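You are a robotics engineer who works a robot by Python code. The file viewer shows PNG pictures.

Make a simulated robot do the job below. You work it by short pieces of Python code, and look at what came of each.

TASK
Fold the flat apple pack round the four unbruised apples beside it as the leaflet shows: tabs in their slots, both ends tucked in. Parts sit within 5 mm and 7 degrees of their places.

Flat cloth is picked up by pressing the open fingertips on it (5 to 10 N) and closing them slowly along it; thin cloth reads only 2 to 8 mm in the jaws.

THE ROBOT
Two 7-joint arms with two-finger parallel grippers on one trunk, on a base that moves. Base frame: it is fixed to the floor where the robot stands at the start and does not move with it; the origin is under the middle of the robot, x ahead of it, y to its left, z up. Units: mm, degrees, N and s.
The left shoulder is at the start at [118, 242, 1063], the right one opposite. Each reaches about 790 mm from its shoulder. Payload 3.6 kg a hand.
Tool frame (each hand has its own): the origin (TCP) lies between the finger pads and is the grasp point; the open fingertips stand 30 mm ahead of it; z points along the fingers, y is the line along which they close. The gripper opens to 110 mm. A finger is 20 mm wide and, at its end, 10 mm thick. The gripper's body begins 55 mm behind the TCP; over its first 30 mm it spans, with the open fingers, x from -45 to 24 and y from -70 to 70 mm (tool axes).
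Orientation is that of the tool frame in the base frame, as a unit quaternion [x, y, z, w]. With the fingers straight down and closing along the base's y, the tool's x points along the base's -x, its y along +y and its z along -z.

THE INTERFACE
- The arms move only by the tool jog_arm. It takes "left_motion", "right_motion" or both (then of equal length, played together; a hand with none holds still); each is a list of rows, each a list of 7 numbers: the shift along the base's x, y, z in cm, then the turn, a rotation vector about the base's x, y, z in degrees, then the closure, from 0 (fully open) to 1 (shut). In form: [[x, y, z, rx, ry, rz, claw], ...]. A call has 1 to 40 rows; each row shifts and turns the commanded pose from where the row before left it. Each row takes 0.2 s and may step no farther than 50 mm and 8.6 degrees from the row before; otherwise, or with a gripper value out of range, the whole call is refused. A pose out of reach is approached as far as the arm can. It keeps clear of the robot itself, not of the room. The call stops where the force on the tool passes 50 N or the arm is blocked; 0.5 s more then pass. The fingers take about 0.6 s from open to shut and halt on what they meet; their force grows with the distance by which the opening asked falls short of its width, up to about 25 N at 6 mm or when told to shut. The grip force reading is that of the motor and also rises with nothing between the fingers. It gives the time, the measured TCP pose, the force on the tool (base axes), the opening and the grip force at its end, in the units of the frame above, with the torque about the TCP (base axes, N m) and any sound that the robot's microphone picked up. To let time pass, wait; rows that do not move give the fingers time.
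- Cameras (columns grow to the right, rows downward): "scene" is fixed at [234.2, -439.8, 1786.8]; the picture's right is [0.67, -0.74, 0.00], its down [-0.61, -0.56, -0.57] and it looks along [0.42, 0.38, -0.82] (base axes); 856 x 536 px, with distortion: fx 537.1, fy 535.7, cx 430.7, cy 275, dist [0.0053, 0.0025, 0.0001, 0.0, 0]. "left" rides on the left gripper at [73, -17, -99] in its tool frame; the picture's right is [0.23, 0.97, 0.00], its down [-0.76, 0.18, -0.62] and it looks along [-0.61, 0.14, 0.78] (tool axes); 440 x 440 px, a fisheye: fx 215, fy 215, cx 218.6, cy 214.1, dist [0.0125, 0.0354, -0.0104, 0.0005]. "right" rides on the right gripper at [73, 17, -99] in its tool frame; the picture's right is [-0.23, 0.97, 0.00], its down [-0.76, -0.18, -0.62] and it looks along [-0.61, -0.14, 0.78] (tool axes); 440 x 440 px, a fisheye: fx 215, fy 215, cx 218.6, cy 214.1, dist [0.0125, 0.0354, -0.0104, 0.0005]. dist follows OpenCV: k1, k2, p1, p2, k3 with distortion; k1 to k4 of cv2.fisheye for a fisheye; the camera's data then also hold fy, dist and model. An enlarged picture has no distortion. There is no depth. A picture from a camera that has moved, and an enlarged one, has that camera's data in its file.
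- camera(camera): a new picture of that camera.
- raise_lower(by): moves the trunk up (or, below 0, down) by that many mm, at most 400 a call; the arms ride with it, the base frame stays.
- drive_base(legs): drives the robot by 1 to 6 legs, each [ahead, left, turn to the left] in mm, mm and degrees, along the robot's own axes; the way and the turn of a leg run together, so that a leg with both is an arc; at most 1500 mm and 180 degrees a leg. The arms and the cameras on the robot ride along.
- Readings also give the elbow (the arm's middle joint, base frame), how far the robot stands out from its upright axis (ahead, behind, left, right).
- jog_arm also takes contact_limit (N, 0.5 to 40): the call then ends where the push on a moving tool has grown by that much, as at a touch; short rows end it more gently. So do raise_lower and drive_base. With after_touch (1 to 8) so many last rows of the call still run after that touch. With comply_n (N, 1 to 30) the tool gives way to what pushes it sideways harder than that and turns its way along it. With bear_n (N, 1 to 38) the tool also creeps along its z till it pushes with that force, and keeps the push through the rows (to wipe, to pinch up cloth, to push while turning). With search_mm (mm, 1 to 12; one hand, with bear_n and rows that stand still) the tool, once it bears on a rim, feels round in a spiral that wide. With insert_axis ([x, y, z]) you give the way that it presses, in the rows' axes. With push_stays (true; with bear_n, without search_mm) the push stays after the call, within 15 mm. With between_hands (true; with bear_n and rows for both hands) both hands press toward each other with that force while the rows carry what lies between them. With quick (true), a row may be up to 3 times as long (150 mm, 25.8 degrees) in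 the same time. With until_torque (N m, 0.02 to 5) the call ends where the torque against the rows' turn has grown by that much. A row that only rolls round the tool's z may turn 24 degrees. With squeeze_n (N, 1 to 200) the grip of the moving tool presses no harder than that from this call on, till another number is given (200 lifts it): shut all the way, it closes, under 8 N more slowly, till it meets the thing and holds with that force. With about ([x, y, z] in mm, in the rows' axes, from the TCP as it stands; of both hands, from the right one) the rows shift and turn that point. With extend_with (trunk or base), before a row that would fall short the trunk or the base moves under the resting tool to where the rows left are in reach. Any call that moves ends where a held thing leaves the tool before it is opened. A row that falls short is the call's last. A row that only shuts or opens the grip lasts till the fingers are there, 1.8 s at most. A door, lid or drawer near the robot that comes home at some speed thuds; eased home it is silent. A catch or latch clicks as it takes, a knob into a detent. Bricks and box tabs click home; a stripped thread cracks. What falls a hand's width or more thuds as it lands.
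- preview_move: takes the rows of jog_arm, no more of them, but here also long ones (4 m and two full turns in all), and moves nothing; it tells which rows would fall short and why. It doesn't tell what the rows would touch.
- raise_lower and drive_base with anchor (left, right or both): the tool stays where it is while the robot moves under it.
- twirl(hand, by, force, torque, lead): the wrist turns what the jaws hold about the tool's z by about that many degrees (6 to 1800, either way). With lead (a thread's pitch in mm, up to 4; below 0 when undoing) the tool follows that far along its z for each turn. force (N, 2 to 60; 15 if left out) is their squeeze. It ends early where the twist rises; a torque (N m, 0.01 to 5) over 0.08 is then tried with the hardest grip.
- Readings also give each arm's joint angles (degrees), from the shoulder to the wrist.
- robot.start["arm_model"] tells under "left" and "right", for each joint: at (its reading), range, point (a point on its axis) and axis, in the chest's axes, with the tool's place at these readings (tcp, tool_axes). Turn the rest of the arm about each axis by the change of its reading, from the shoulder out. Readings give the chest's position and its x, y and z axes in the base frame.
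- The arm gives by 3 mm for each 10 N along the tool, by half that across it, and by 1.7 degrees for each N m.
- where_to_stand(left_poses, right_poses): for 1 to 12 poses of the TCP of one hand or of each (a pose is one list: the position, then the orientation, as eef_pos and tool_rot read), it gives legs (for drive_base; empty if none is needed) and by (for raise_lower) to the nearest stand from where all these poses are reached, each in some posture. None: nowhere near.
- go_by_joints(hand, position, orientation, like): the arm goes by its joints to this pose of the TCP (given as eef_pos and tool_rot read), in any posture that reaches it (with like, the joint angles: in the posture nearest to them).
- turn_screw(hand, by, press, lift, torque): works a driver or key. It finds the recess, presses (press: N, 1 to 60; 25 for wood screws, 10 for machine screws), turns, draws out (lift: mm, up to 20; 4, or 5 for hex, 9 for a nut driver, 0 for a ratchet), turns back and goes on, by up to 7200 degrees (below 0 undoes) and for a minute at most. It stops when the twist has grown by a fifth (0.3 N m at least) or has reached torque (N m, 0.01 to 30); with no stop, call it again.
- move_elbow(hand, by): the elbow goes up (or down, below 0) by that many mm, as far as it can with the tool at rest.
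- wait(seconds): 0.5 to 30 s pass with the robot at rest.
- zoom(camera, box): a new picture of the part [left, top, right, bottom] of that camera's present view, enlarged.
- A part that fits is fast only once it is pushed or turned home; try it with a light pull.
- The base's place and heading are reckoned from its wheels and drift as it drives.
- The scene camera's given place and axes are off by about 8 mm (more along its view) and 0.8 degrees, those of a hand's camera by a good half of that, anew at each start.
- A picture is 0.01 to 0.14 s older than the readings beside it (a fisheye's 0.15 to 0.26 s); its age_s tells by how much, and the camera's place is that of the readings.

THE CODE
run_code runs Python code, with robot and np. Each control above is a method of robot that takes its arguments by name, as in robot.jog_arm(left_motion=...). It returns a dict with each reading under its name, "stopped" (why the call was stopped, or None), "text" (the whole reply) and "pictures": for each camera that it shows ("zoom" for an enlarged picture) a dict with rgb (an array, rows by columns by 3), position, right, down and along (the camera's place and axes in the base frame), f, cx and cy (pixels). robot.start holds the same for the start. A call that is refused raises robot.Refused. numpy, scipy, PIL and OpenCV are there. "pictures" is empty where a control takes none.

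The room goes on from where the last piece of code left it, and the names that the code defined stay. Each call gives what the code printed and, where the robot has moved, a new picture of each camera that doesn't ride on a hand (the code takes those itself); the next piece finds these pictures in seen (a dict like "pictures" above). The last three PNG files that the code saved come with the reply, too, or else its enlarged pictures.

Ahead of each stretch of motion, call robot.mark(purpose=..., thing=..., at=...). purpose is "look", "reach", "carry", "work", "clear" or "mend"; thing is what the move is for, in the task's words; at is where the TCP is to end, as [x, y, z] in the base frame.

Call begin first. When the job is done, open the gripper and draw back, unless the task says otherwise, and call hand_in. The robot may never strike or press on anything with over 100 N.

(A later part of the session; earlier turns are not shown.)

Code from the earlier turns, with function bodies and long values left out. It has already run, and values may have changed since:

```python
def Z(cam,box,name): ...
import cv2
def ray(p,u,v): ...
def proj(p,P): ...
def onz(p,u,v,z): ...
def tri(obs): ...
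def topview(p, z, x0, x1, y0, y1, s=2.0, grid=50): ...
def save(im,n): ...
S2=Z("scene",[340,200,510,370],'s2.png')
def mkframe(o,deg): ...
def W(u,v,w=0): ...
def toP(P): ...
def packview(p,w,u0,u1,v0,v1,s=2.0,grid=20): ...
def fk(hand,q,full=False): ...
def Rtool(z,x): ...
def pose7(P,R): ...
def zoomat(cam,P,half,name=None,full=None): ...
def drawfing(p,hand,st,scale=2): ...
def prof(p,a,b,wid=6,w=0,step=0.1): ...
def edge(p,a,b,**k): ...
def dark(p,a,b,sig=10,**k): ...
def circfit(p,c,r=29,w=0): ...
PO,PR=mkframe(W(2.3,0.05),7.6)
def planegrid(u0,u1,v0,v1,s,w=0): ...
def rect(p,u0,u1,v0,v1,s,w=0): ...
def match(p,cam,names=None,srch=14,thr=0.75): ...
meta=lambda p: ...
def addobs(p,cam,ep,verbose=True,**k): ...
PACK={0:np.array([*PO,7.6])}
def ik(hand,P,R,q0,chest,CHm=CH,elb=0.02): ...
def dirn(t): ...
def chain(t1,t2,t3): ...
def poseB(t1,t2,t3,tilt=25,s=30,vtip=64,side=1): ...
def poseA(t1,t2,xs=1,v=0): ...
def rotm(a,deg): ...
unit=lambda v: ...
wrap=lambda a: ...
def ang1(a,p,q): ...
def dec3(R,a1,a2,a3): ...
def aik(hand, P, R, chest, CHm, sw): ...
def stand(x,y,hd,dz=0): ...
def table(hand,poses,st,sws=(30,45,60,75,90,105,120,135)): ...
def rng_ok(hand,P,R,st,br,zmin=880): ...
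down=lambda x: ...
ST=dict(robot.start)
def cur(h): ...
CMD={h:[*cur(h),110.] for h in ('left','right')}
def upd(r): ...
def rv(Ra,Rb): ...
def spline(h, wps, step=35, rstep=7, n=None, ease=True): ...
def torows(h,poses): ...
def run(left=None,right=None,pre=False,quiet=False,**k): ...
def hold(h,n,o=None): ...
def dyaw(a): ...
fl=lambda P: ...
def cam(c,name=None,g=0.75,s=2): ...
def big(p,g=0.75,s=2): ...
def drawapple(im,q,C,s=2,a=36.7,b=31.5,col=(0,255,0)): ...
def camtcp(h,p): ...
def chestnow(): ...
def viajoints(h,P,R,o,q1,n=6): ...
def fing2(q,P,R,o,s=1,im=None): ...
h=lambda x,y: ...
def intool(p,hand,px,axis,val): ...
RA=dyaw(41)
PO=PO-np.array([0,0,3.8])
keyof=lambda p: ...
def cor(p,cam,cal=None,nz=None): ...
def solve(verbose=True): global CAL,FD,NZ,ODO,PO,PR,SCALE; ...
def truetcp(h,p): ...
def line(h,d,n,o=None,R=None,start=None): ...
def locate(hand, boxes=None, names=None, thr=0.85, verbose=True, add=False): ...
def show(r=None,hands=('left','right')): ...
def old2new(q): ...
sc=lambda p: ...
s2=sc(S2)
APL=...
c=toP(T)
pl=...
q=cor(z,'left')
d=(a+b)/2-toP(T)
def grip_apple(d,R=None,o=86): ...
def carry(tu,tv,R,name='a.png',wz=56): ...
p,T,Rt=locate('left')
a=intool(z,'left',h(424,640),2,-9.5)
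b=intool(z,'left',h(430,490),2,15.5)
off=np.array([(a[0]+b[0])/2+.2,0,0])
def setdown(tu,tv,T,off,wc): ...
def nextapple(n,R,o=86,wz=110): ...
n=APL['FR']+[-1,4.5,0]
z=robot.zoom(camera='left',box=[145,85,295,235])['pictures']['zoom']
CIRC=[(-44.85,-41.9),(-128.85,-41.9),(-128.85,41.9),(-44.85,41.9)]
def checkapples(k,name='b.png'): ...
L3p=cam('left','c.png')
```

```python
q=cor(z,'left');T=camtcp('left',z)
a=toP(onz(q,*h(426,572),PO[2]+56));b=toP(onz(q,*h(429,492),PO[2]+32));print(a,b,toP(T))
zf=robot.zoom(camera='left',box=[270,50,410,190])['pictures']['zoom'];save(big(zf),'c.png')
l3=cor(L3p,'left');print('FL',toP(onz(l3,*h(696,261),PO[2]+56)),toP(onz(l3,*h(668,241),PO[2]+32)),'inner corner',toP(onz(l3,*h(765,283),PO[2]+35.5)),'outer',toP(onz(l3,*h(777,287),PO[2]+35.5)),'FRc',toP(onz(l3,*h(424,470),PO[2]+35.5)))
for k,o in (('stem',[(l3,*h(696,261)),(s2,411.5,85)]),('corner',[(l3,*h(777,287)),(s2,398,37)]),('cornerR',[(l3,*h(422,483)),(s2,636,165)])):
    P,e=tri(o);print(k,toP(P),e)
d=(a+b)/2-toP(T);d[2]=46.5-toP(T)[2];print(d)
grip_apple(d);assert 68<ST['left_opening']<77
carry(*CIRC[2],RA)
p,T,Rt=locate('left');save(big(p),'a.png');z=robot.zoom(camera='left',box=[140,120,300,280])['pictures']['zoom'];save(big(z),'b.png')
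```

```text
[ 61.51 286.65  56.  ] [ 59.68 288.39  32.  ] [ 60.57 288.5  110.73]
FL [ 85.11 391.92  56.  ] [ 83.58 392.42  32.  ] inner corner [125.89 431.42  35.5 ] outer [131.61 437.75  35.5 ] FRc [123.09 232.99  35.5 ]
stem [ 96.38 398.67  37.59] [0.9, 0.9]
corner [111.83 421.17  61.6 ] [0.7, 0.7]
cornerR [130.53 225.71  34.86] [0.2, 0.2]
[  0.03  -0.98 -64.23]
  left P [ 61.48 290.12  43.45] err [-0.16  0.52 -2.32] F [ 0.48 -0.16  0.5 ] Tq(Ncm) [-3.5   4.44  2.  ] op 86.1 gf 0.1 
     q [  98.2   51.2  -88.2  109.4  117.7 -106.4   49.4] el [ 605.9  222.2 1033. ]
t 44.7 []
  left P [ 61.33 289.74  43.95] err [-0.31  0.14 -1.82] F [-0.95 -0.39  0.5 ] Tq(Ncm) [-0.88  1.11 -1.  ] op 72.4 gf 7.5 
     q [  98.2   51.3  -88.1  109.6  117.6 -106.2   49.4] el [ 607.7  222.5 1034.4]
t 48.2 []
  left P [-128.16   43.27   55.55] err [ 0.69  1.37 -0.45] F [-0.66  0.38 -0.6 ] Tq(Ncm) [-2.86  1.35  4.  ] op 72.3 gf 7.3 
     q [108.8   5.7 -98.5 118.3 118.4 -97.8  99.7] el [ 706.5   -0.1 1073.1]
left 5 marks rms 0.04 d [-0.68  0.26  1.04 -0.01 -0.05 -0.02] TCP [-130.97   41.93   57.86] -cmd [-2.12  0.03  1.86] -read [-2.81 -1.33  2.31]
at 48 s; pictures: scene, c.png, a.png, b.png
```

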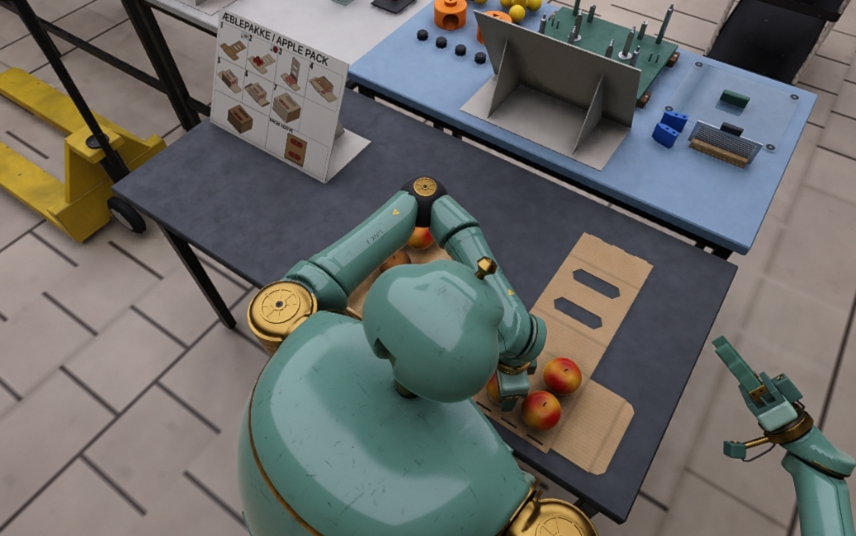

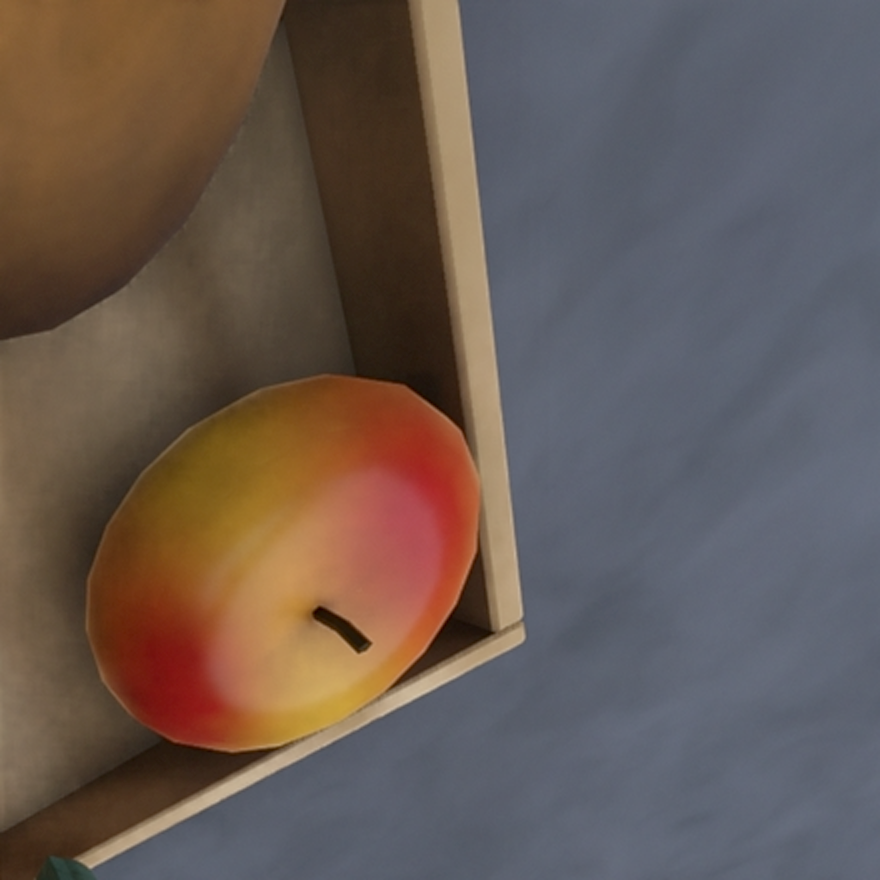

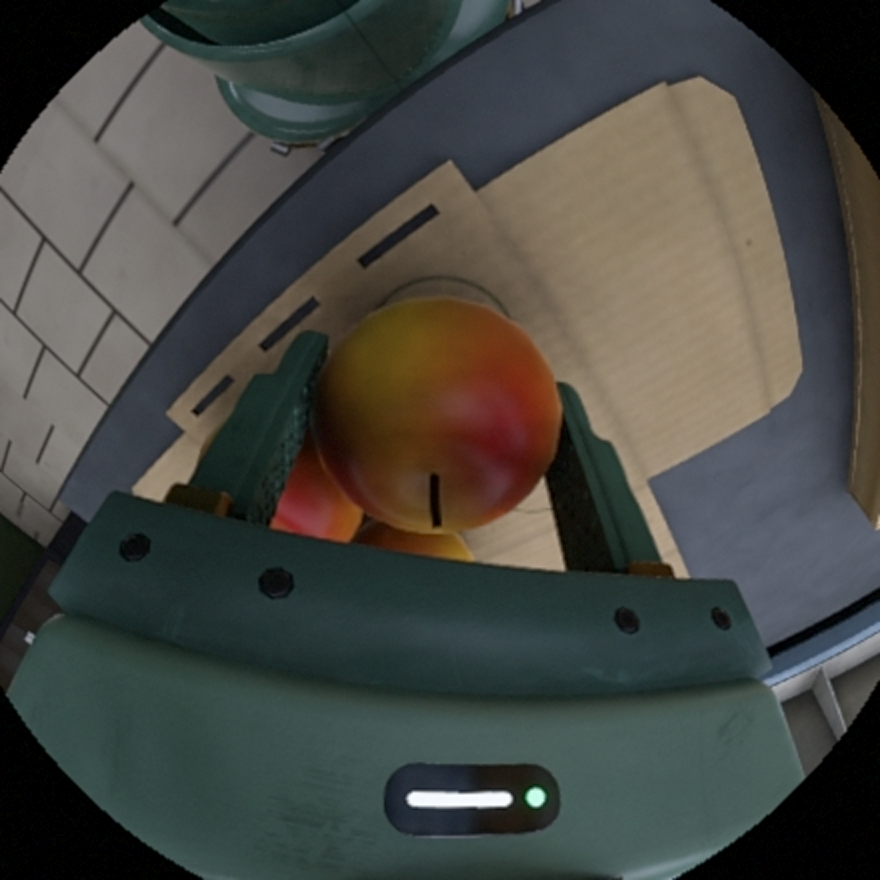

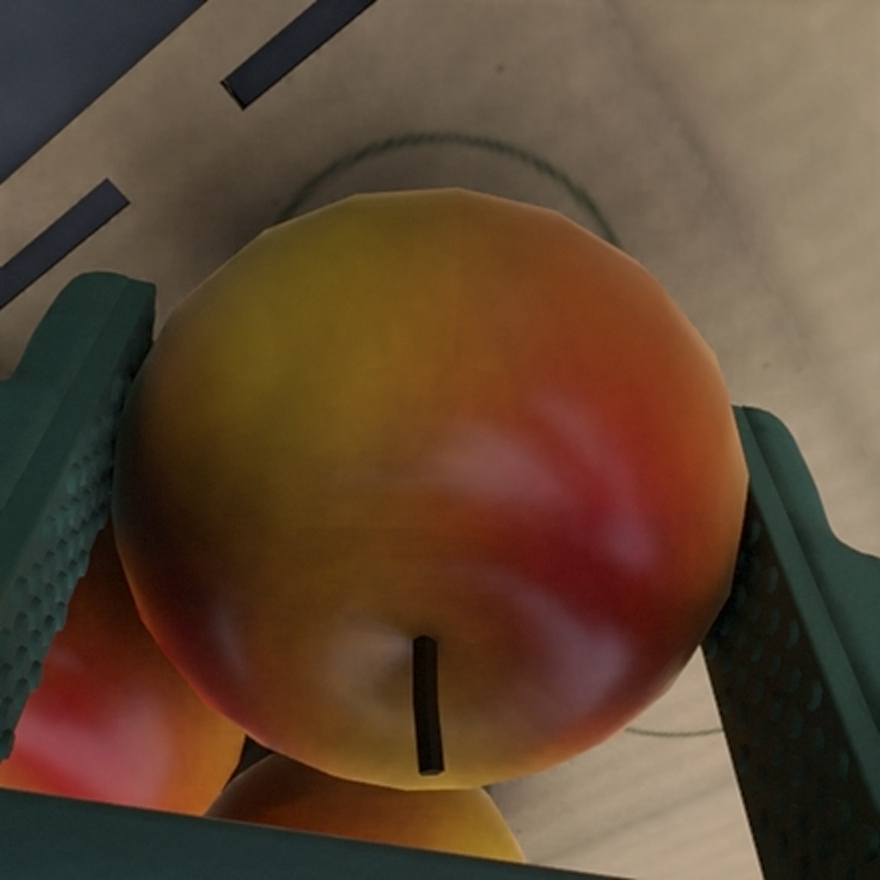

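```python
setdown(*CIRC[2],T,np.array([-2.6,0,0]),41.5)
e=unit([1,1,0]);tl=np.radians(16);zt=np.sin(tl)*e-np.cos(tl)*np.array([0,0,1]);RT=Rtool(zt,[-1,1,0])
C=np.array([85,392,33.]);pre_=C-zt*85
nextapple(pre_,RT,84,pre_[2])
z=robot.zoom(camera='left',box=[135,75,305,245])['pictures']['zoom'];print(PR.T@(camtcp('left',z)-CMD['left'][0]))
save(drawapple(big(z),cor(z,'left'),W(85,392,32),a=37,b=34),'a.png');zs=checkapples(3)
```

```text
d [  0.42   1.93 -12.36]
t 49.9 ["stopped in row 6 (left hand): the force on the tool changed by as much as was asked; the commanded pose now lies on the row's line, as far along as th"]
  left P [-128.14   45.18   42.65] err [0. 0. 0.] F [-0.27 -0.57 -2.1 ] Tq(Ncm) [2.22 1.75 1.  ] op 72.3 gf 7.0 
     q [107.1   6.1 -99.9 118.3 115.8 -97.1  99.3] el [ 704.8    0.1 1065.9]
left 5 marks rms 0.04 d [ 0.16 -0.63 -1.12 -0.04 -0.06  0.04] TCP [-128.83   43.84   40.92] -cmd [-0.69 -1.34 -1.73] -read [-0.69 -1.34 -1.73]
apple [-127.14   41.86   40.92]
14 rows: every row is in reach
t 53.8 []
  left P [ 68.65 375.07 115.05] err [ 0.21 -0.37  0.34] F [-0.39  0.15  0.  ] Tq(Ncm) [ 0.24  1.99 -4.  ] op 83.0 gf 0.2 
     q [ 112.8   62.   -94.7  117.8  116.7 -115.8   55.1] el [ 560.9  257.6 1078.8]
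[-0.63 -0.    0.93]
at 54 s; pictures: scene, a.png, b.png
```

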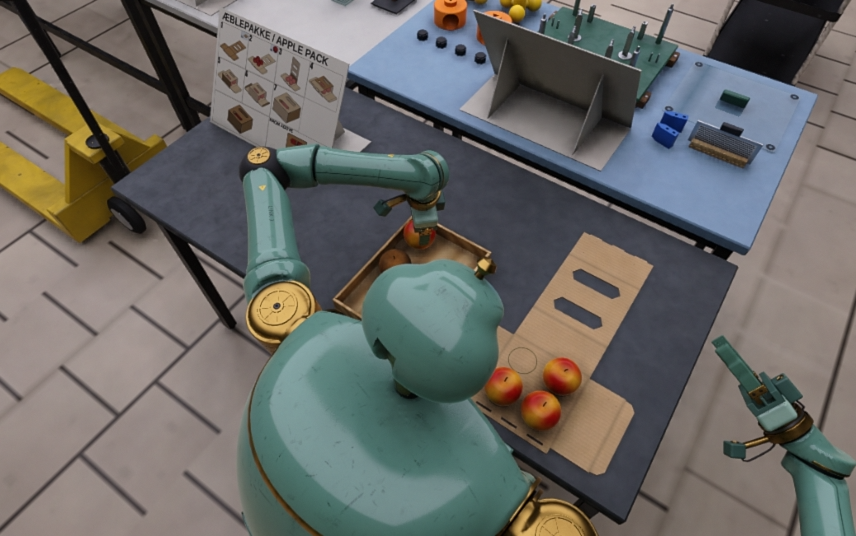

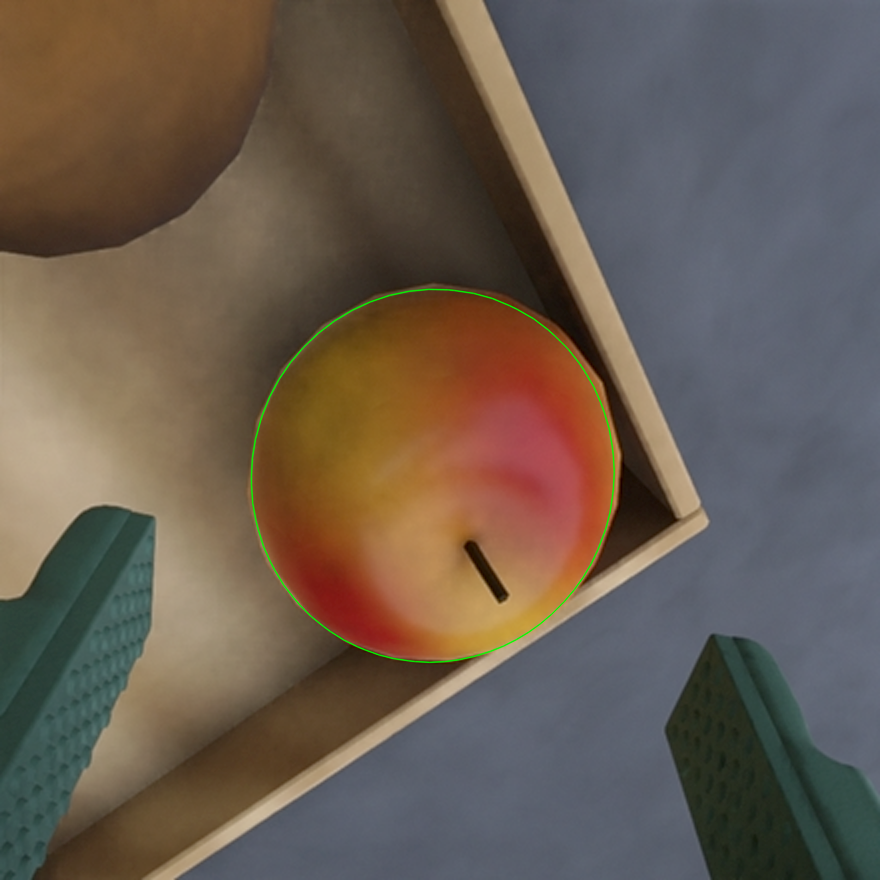

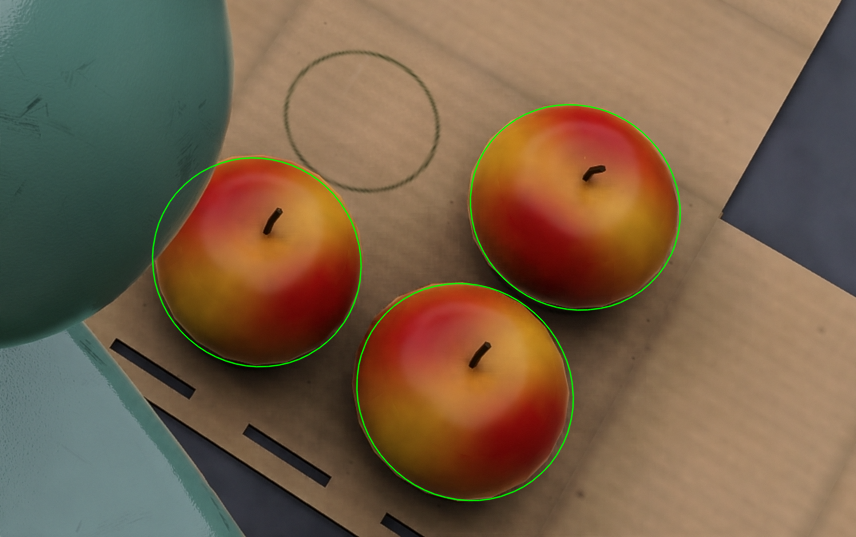

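```python
a=line('left',zt*48+np.array([1.3,-0.8,0]),3);b=line('left',zt*16,3,start=a[-1])
run(left=a+b,contact_limit=4)
assert not ST['stopped']
run(left=hold('left',1,0),squeeze_n=9)
z=robot.zoom(camera='left',box=[125,105,315,295])['pictures']['zoom'];print(toP(camtcp('left',z)),cur('left')[1].T@(W(85,392,32)-camtcp('left',z)))
save(drawapple(big(z),cor(z,'left'),W(85,392,32),a=37,b=34),'a.png')
```

```text
t 56.8 []
  left P [ 82.37 388.85  53.75] err [0.16 1.74 0.56] F [-0.41 -0.05 -0.3 ] Tq(Ncm) [ 3.74 -2.46  0.  ] op 83.0 gf 0.0 
     q [ 103.2   62.3  -94.7  114.1  104.1 -106.7   48.5] el [ 561.2  256.2 1049.7]
t 58.3 []
  left P [ 82.8  386.58  53.35] err [ 0.6  -0.53  0.16] F [-0.51  0.77  1.8 ] Tq(Ncm) [ 1.11  0.88 -3.  ] op 71.3 gf 7.4 
     q [ 103.2   62.1  -94.8  113.9  104.3 -106.8   48.7] el [ 562.4  255.6 1052.3]
[ 82.78 385.98  53.04] [ 2.61 -0.25 21.84]
at 58 s; pictures: scene, a.png
```

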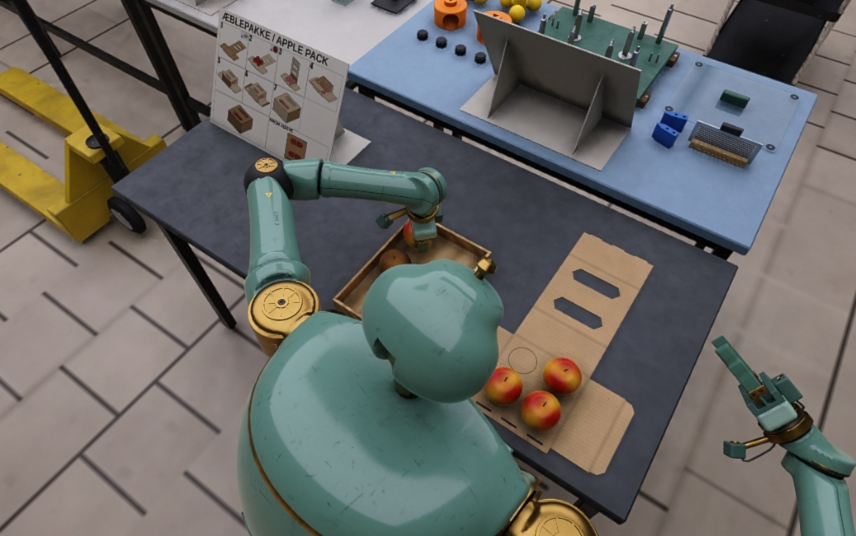

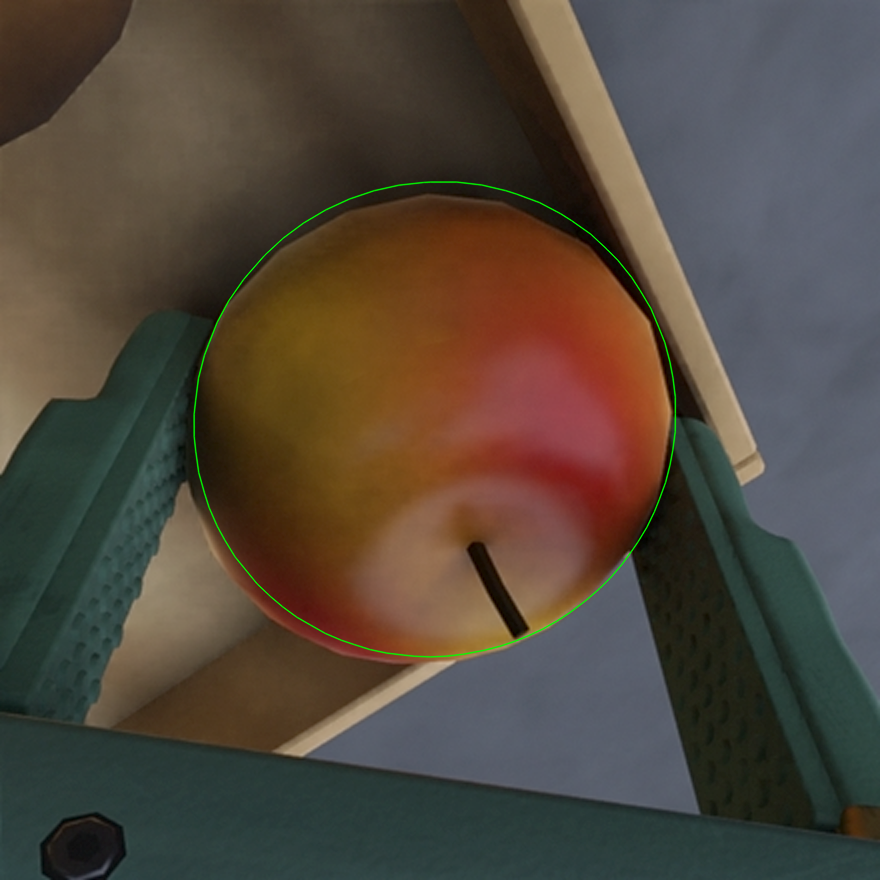

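```python
off=np.array([1.3,0,21.3]);oP=PR.T@RT@off;tu,tv=np.array(CIRC[3])-oP[:2]
robot.mark(purpose='carry',thing='unbruised apple',at=fl(W(tu,tv,49)))
z0=z;c=toP(CMD['left'][0]);run(left=spline('left',[(W(c[0]-3,c[1]-3,c[2]+30),None,0)],n=3))
z=robot.zoom(camera='left',box=[125,105,315,295])['pictures']['zoom']
def shift(a,b,box):
    x0,y0,x1,y1=box;c=cv2.matchTemplate(b['rgb'][...,0],a['rgb'][y0:y1,x0:x1,0],cv2.TM_CCOEFF_NORMED);_,m,_,l=cv2.minMaxLoc(c);return np.array(l)-[x0,y0],m
s,m=shift(z0,z,(220,255,275,320));print(s,m)
if np.abs(s).max()<=4:
    e2=unit(np.array([tu,tv])-c[:2])*45
    run(left=spline('left',[(W(c[0]-8,c[1]-15,120),None,0),(W(c[0]+e2[0]*1.5,c[1]+e2[1]*1.5,145),None,0),(W(tu-e2[0],tv-e2[1],145),None,0),(W(tu+3,tv+3,120),None,0),(W(tu+1,tv+1,64),None,0)],step=34))
    p,T,Rt=locate('left');save(big(p),'a.png');z=robot.zoom(camera='left',box=[125,105,315,295])['pictures']['zoom'];print(shift(z0,z,(220,255,275,320)))
save(big(z),'b.png')
```

```text
t 59.4 []
  left P [ 80.13 385.28  83.25] err [0.92 1.18 0.06] F [ 0.35  0.36 -1.8 ] Tq(Ncm) [-1.23 -1.87 -3.  ] op 71.2 gf 7.4 
     q [ 107.2   62.4  -94.1  115.3  109.9 -111.3   50.8] el [ 559.4  257.7 1063.2]
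[0 0] 0.9970959424972534
t 63.1 []
  left P [-47.03  36.25  64.05] err [ 0.06 -1.58  0.05] F [ 0.16 -0.32 -1.5 ] Tq(Ncm) [ 0.12  0.99 -1.  ] op 71.2 gf 7.3 
     q [ 114.3   -0.2 -103.   102.9  123.6 -109.5   99.2] el [ 702.1  -32.1 1099.8]
left 3 marks rms 0.05 d [ 0.27 -0.08 -0.71 -0.09 -0.01 -0.12] TCP [-46.98  35.75  65.27] -cmd [ 0.1  -2.08  1.27] -read [ 0.05 -0.5   1.22]
(array([0, 1]), 0.945581316947937)
at 63 s; pictures: scene, a.png, b.png
```

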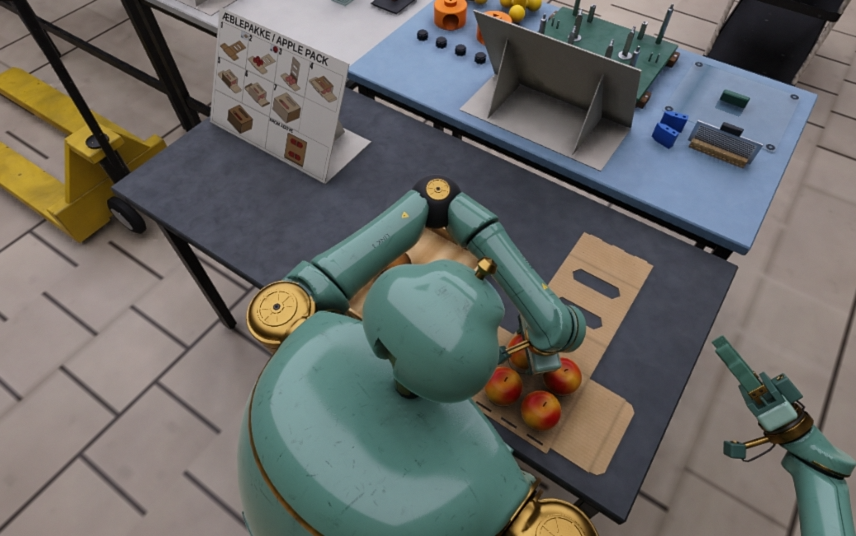

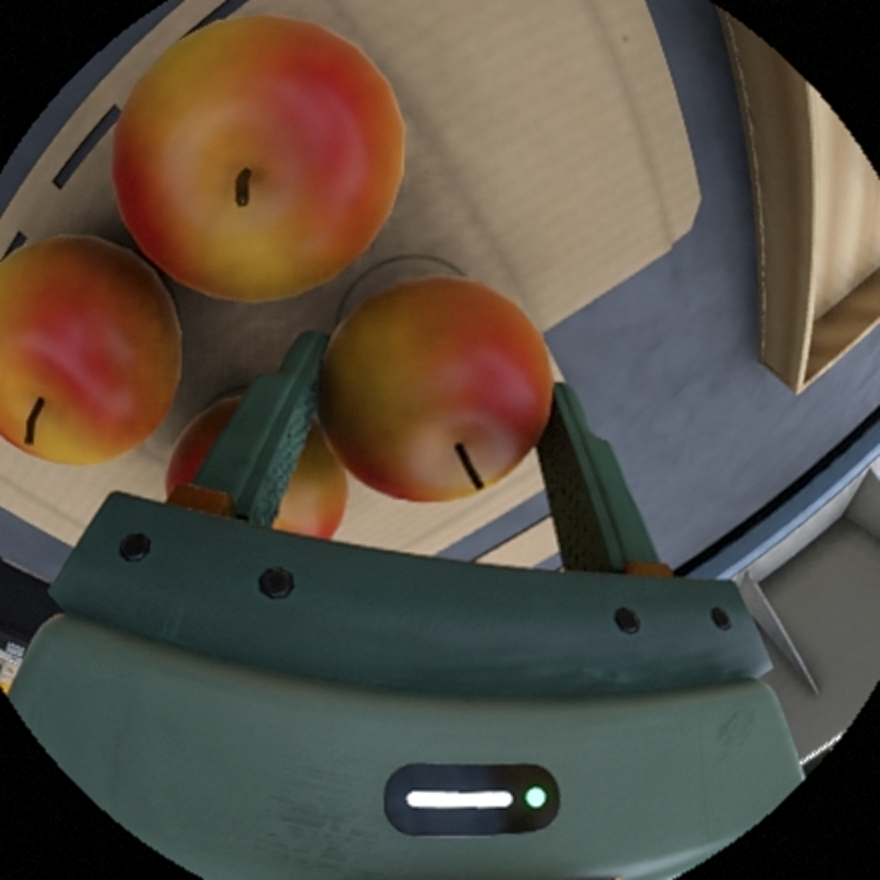

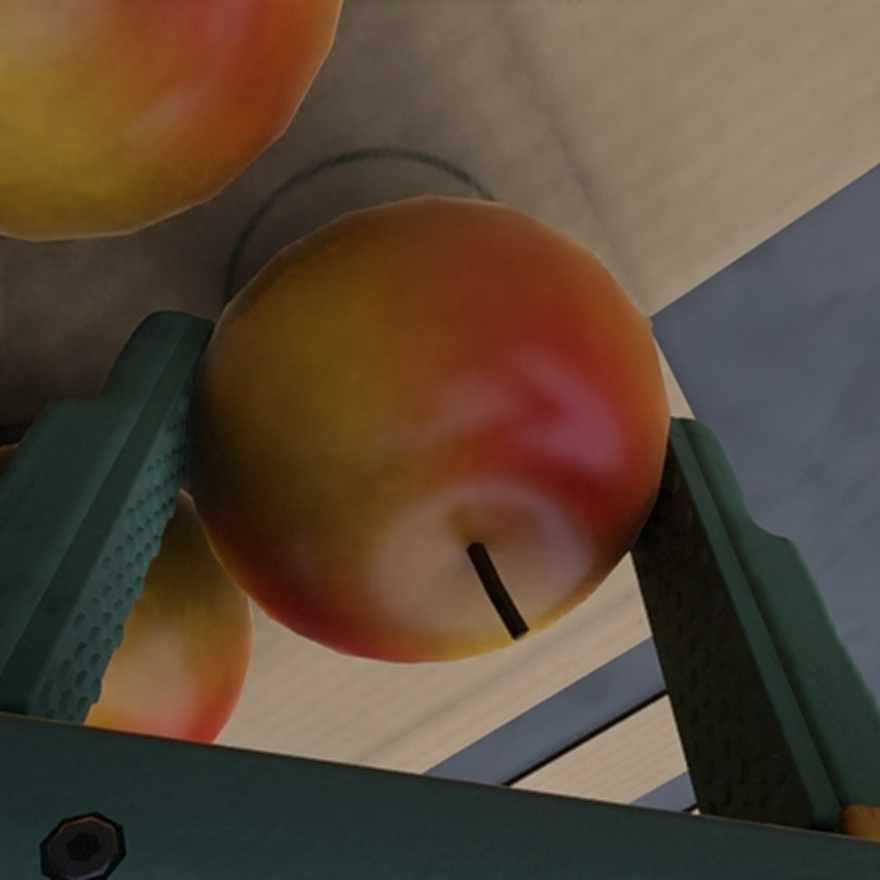

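```python
setdown(*CIRC[3],T,off,49.5)
c=toP(CMD['left'][0]);robot.mark(purpose='clear',thing='unbruised apple',at=fl(W(c[0]-8,c[1]-8,120)));run(left=hold('left',1,86),quiet=True)
RBr=Rtool([0,0,-1],[0,1,0]);VB=12
pl=spline('left',[(W(*(c-zt*35)),None,86),(W(c[0]-8,c[1]-8,120),None,86),(W(c[0]+50,c[1]-10,135),None,82),(W(150,VB,85),RBr,78),(W(167.2,VB,45),RBr,78)],step=36)
t=run(left=pl+line('left',[0,0,-22],2,start=pl[-1]),pre=True)
```

```text
d [ -1.1    1.08 -11.77]
t 64.7 ["stopped in row 5 (left hand): the force on the tool changed by as much as was asked; the commanded pose now lies on the row's line, as far along as th"]
  left P [-47.81  38.15  49.55] err [0. 0. 0.] F [-0.12 -0.19 -1.8 ] Tq(Ncm) [ 0.76 -2.1  -1.  ] op 71.2 gf 7.8 
     q [ 112.7   -0.3 -104.2  103.2  121.3 -108.5   99.4] el [ 703.2  -35.3 1090.7]
left 3 marks rms 0.09 d [-0.5   0.23 -1.21 -0.19  0.01 -0.1 ] TCP [-48.73  37.96  50.25] -cmd [-0.93 -0.19  0.7 ] -read [-0.93 -0.19  0.7 ]
apple [-45.52  43.11  29.8 ]
16 rows: every row is in reach
at 65 s; pictures: scene
```

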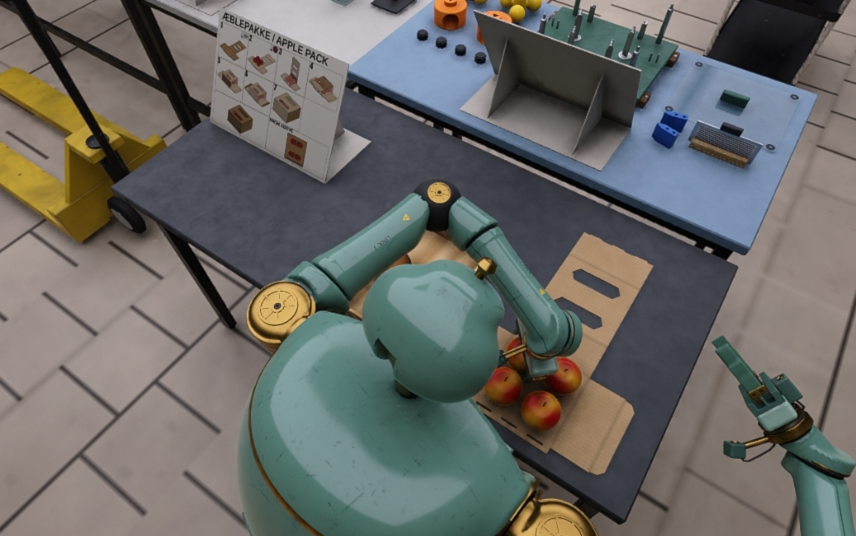

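```python
robot.mark(purpose='reach',thing='apple pack (bridge between the windows)',at=fl(W(167.2,VB,27)))
run(left=pl)
p,T,Rt=locate('left',add=True);save(big(p),'a.png');zs=checkapples(4);print(PR.T@rv(RBr,Rt),ST['chest position'])
print({k:v[1:] for k,v in match(old2new(zs),'scene').items()})
```

```text
t 68.6 []
  left P [168.45  13.07  46.05] err [1.25 1.07 1.05] F [-0.17 -0.58  1.1 ] Tq(Ncm) [ 1.51 -4.21  1.  ] op 80.2 gf 0.1 
     q [  97.8  -12.2  -76.6   30.9  108.6 -110.4   -5.5] el [ 689.3  -96.9 1021.7]
left 4 marks rms 0.06 d [-1.78 -0.48  1.73 -0.14  0.29 -0.07] TCP [165.3   12.1   48.16] -cmd [-1.9   0.1   3.16] -read [-3.15 -0.97  2.11]
[-0.19  0.23  0.05] [374.0, -247.9, 1066.4]
{'sL': (0.3, -0.39, 0.95), 'sM': (0.3, -0.35, 0.98), 'inR': (0.2, -0.34, 0.99)}
at 69 s; pictures: scene, a.png, b.png
```

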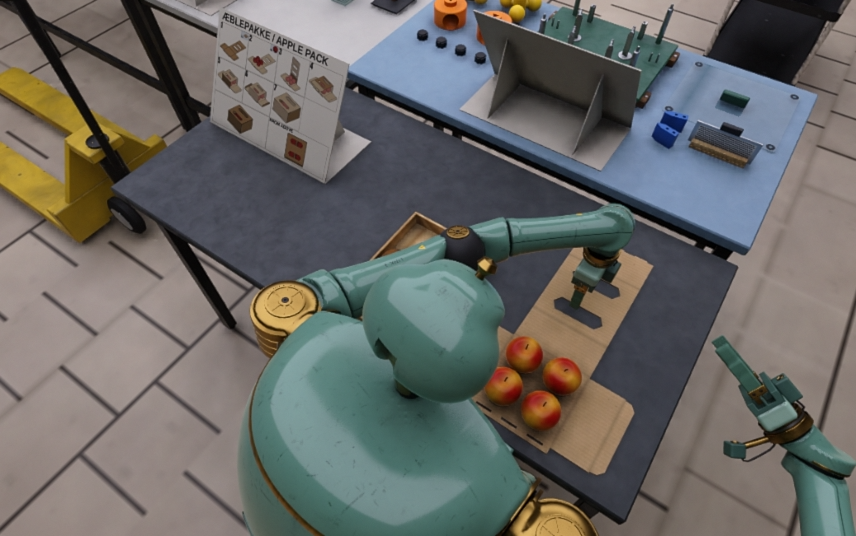

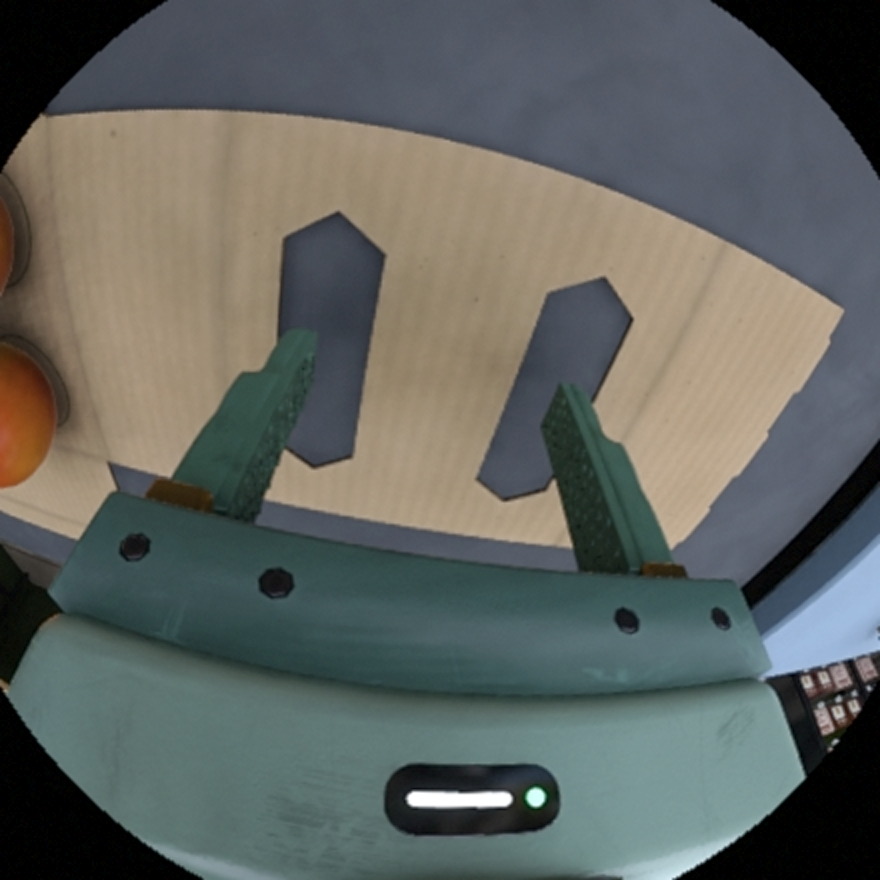

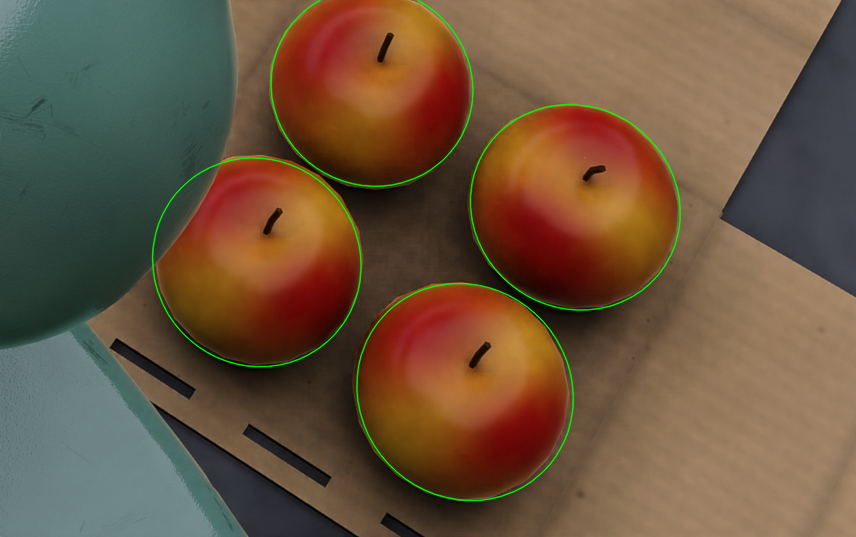

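```python
ZS4=zs
a=line('left',[1.9,0,-16],2,o=70);b=line('left',[0,0,-10],8,start=a[-1])
run(left=a+b,contact_limit=4)
p,T,Rt=locate('left');save(big(p),'a.png');print(PR.T@rv(RBr,Rt),PR.T@rv(RBr,cur('left')[1]))
pr_=cam('right');zr=zoomat('right',W(167,12,10),35,full=pr_);save(big(zr),'b.png')
```

```text
t 70.8 ["stopped in row 7 (left hand): the force on the tool changed by as much as was asked; the commanded pose now lies on the row's line, as far along as th"]
  left P [169.61  12.73  27.25] err [0. 0. 0.] F [1.36 1.25 3.3 ] Tq(Ncm) [-0.05  8.06  1.  ] op 71.3 gf 0.1 
     q [  96.5  -14.9  -76.8   24.9  106.  -106.8  -10.2] el [ 682.3 -112.3 1020.4]
left 3 marks rms 0.09 d [ 0.76 -0.38 -2.26 -0.1   0.12 -0.09] TCP [168.55  10.54  26.94] -cmd [-1.06 -2.19 -0.31] -read [-1.06 -2.19 -0.31]
[-0.16  0.22  0.03] [-0.08  0.09  0.12]
at 71 s; pictures: scene, a.png, b.png
```

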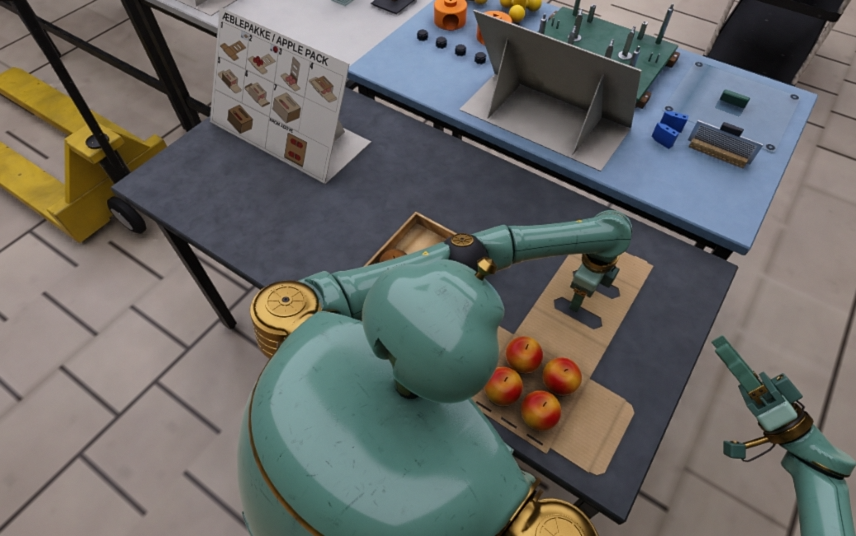

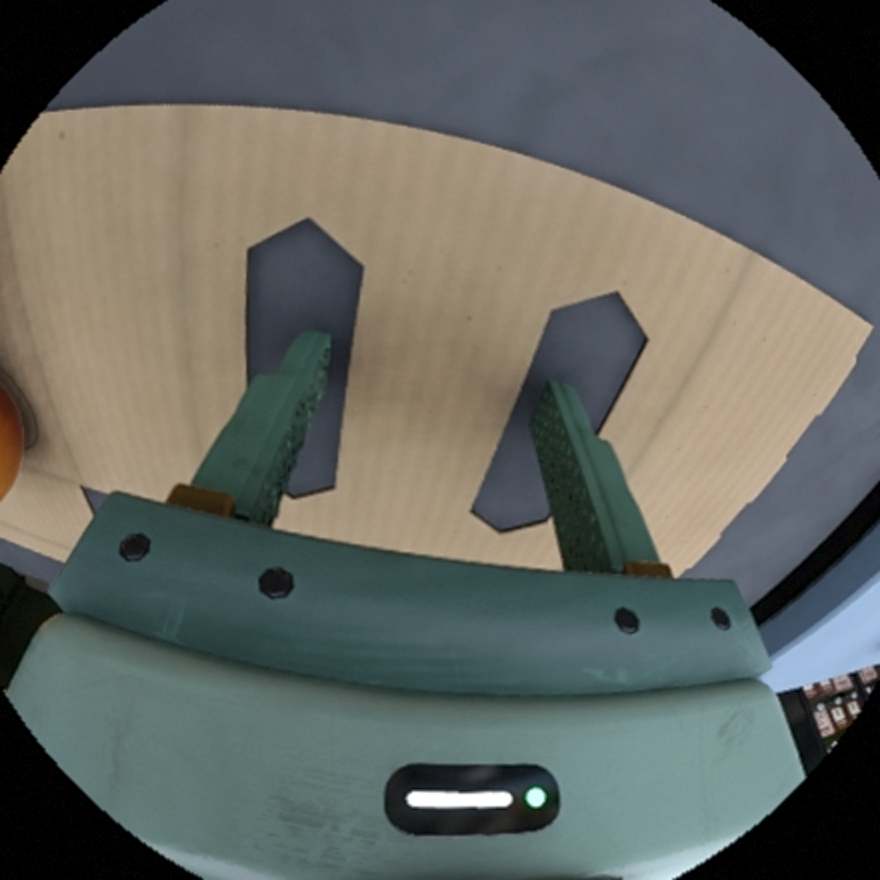

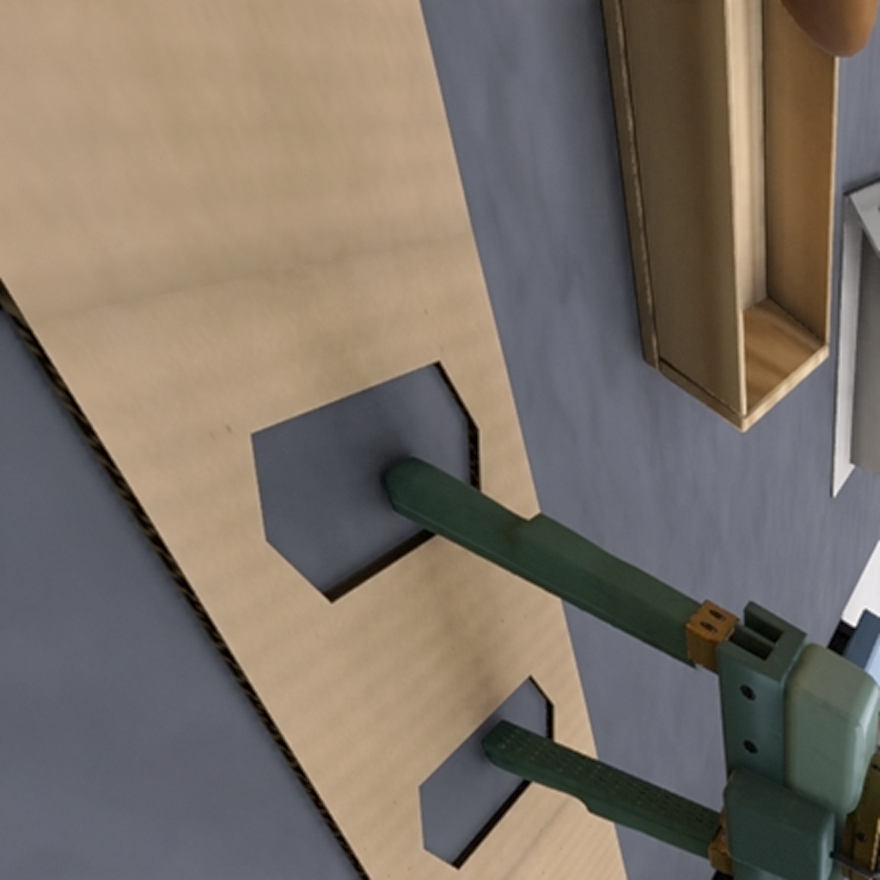

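```python
CMD['left']=[T,RBr,70.]
robot.mark(purpose='work',thing='apple pack (back wall up)',at=fl(poseA(55,55,1,11)[0]))
run(left=line('left',[-1.2,0,0],1,o=60)+line('left',[-1.2,0,0],1,o=0)*4,squeeze_n=15)
p,T,Rt=locate('left')
L1,L2,L3=80.35,173.7,82.2
def poseA(t1,t2,xs=1,v=10.5):
    a,b,c,e=chain(t1,t2,t2);n=dirn(t2+90);return W(*((b+c)/2+n*28.4+np.array([0,v,0]))),Rtool(-n,[0,xs,0])
assert 50<ST['left_opening']<59
run(left=[(*poseA(t,t+.15*t),0) for t in (1,2.5,4.5,7,10,12,12,12,12)])
cam('left','a.png');cam('right','b.png')
```

```text
t 72.4 []
  left P [168.3   12.68  27.95] err [0.95 2.14 1.01] F [-0.9   0.91  2.1 ] Tq(Ncm) [-12.62  -4.54   7.  ] op 54.9 gf 13.8 
     q [  96.3  -14.   -76.8   26.9  106.2 -107.4   -8.9] el [ 685.  -107.7 1016.5]
left 3 marks rms 0.08 d [ 0.73 -0.54 -0.14 -0.09  0.09 -0.21] TCP [168.17  10.78  27.28] -cmd [0.82 0.23 0.35] -read [-0.13 -1.91 -0.67]
t 74.4 []
  left P [157.37  11.36  62.45] err [ 1.2   0.86 -1.05] F [-0.11 -0.09 -2.6 ] Tq(Ncm) [ 4.49 -4.56  5.  ] op 54.9 gf 14.2 
     q [  97.6   -1.6  -81.3   60.    99.5 -107.    11.2] el [ 697.7  -43.2 1020.1]
at 74 s; pictures: scene, a.png, b.png
```

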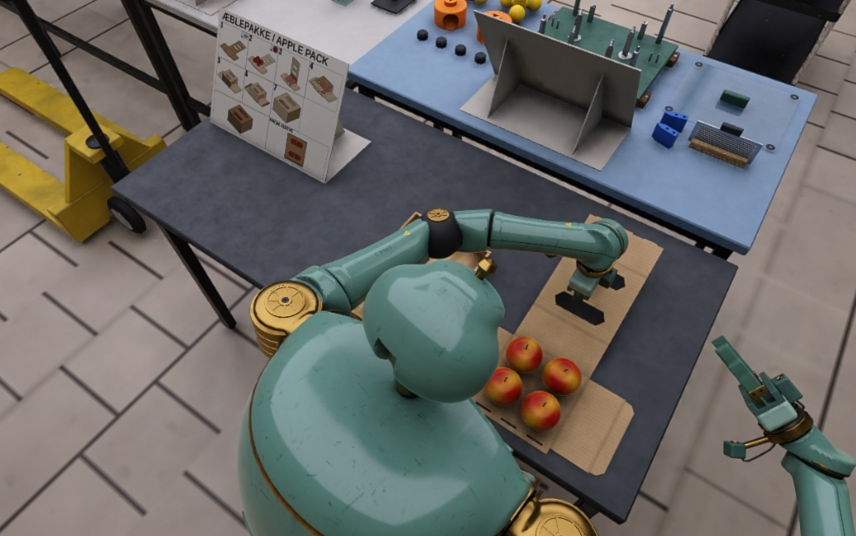

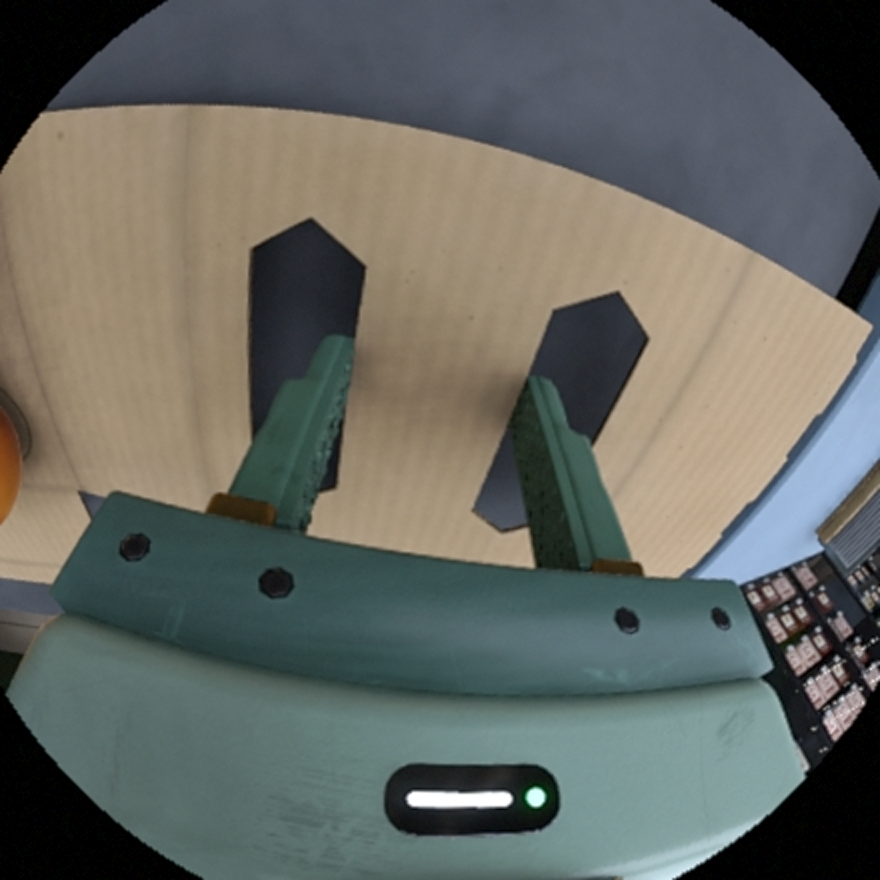

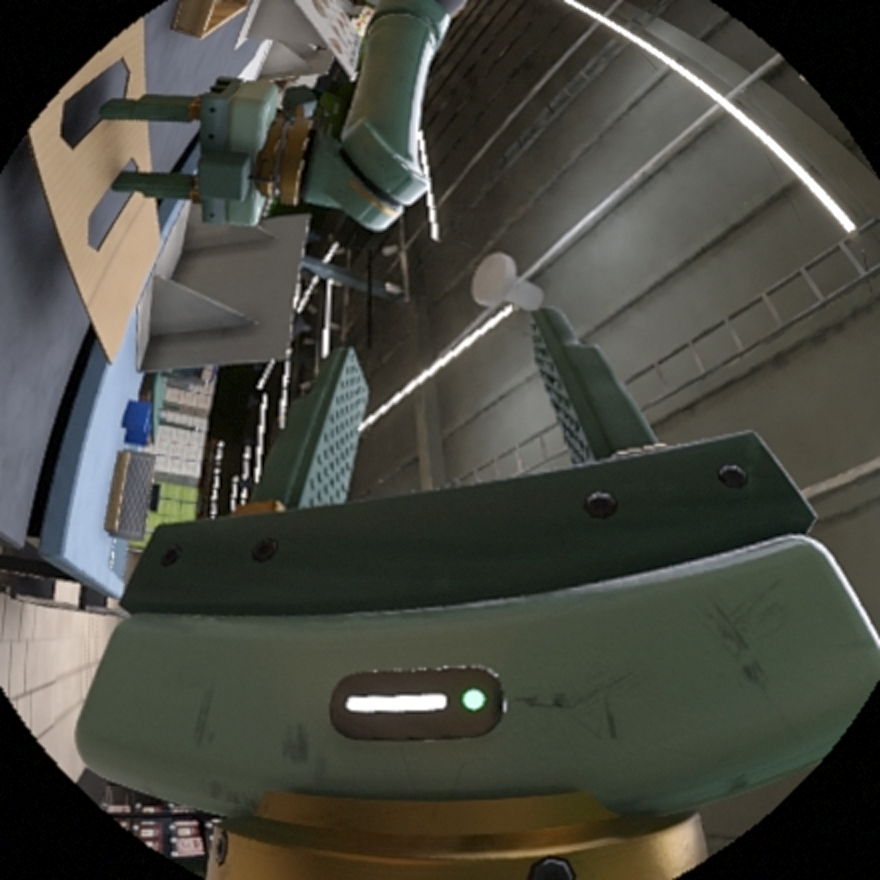

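```python
print(ST['text'])
zs=checkapples(4)
print({k:v[1:] for k,v in match(old2new(zs),'scene').items()})
z2=zoomat('scene',W(-85,-120,0),80,'a.png');print({k:v[1:] for k,v in match(old2new(z2),'scene').items()})
```

```text
time_s: 74.4
left_eef_pos: [912.6, -273.8, 845.8]
left_tool_rot: [0.66, 0.742, 0.09, 0.079]
left_ft_force: [-0.1, -0.1, -2.6]
left_mean force: [-0.13, 0.36, -1.85]
left_wrist_torque: [0.05, -0.04, 0.05]
left_opening: 54.9
left_gripper_force: 14.2
left_joint angles: [97.6, -1.6, -81.3, 60.0, 99.5, -107.0, 11.2]
left_elbow: [697.7, -43.2, 1020.1]
right_eef_pos: [820.5, -549.4, 1014.1]
right_tool_rot: [-0.155, 0.57, 0.72, 0.364]
right_ft_force: [0.0, 0.5, 0.0]
right_mean force: [0.05, -0.19, 0.42]
right_wrist_torque: [-0.01, -0.01, 0.02]
right_opening: 60.1
right_gripper_force: 0.1
right_joint angles: [97.5, 72.7, -98.0, 88.8, 0.4, 82.4, 88.8]
right_elbow: [512.3, -778.2, 1039.6]
left joints allow a turn about the tool's z of: [180.0, -160.0]
trunk travel left (down, up): [-180.0, 583.0]
robot x, y, heading: [273.1, -247.2, 0.3]
stands out: [683.0, 324.0, 302.0, 591.0]
chest position: [374.0, -247.2, 1066.2]
chest axes: [[0.961, 0.001, -0.2764], [-0.0009, 1.0, 0.0002], [0.2764, 0.0, 0.961]]
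{'sL': (-0.8, -0.36, 0.94), 'sM': (-0.84, -0.22, 0.98), 'inR': (-0.96, -0.28, 0.99)}
{'sR': (-0.82, -0.2, 0.97), 'lipNR': (-0.85, -0.12, 0.88), 'lipFR': (-0.93, -0.24, 1.0)}
at 74 s; pictures: b.png, a.png
```

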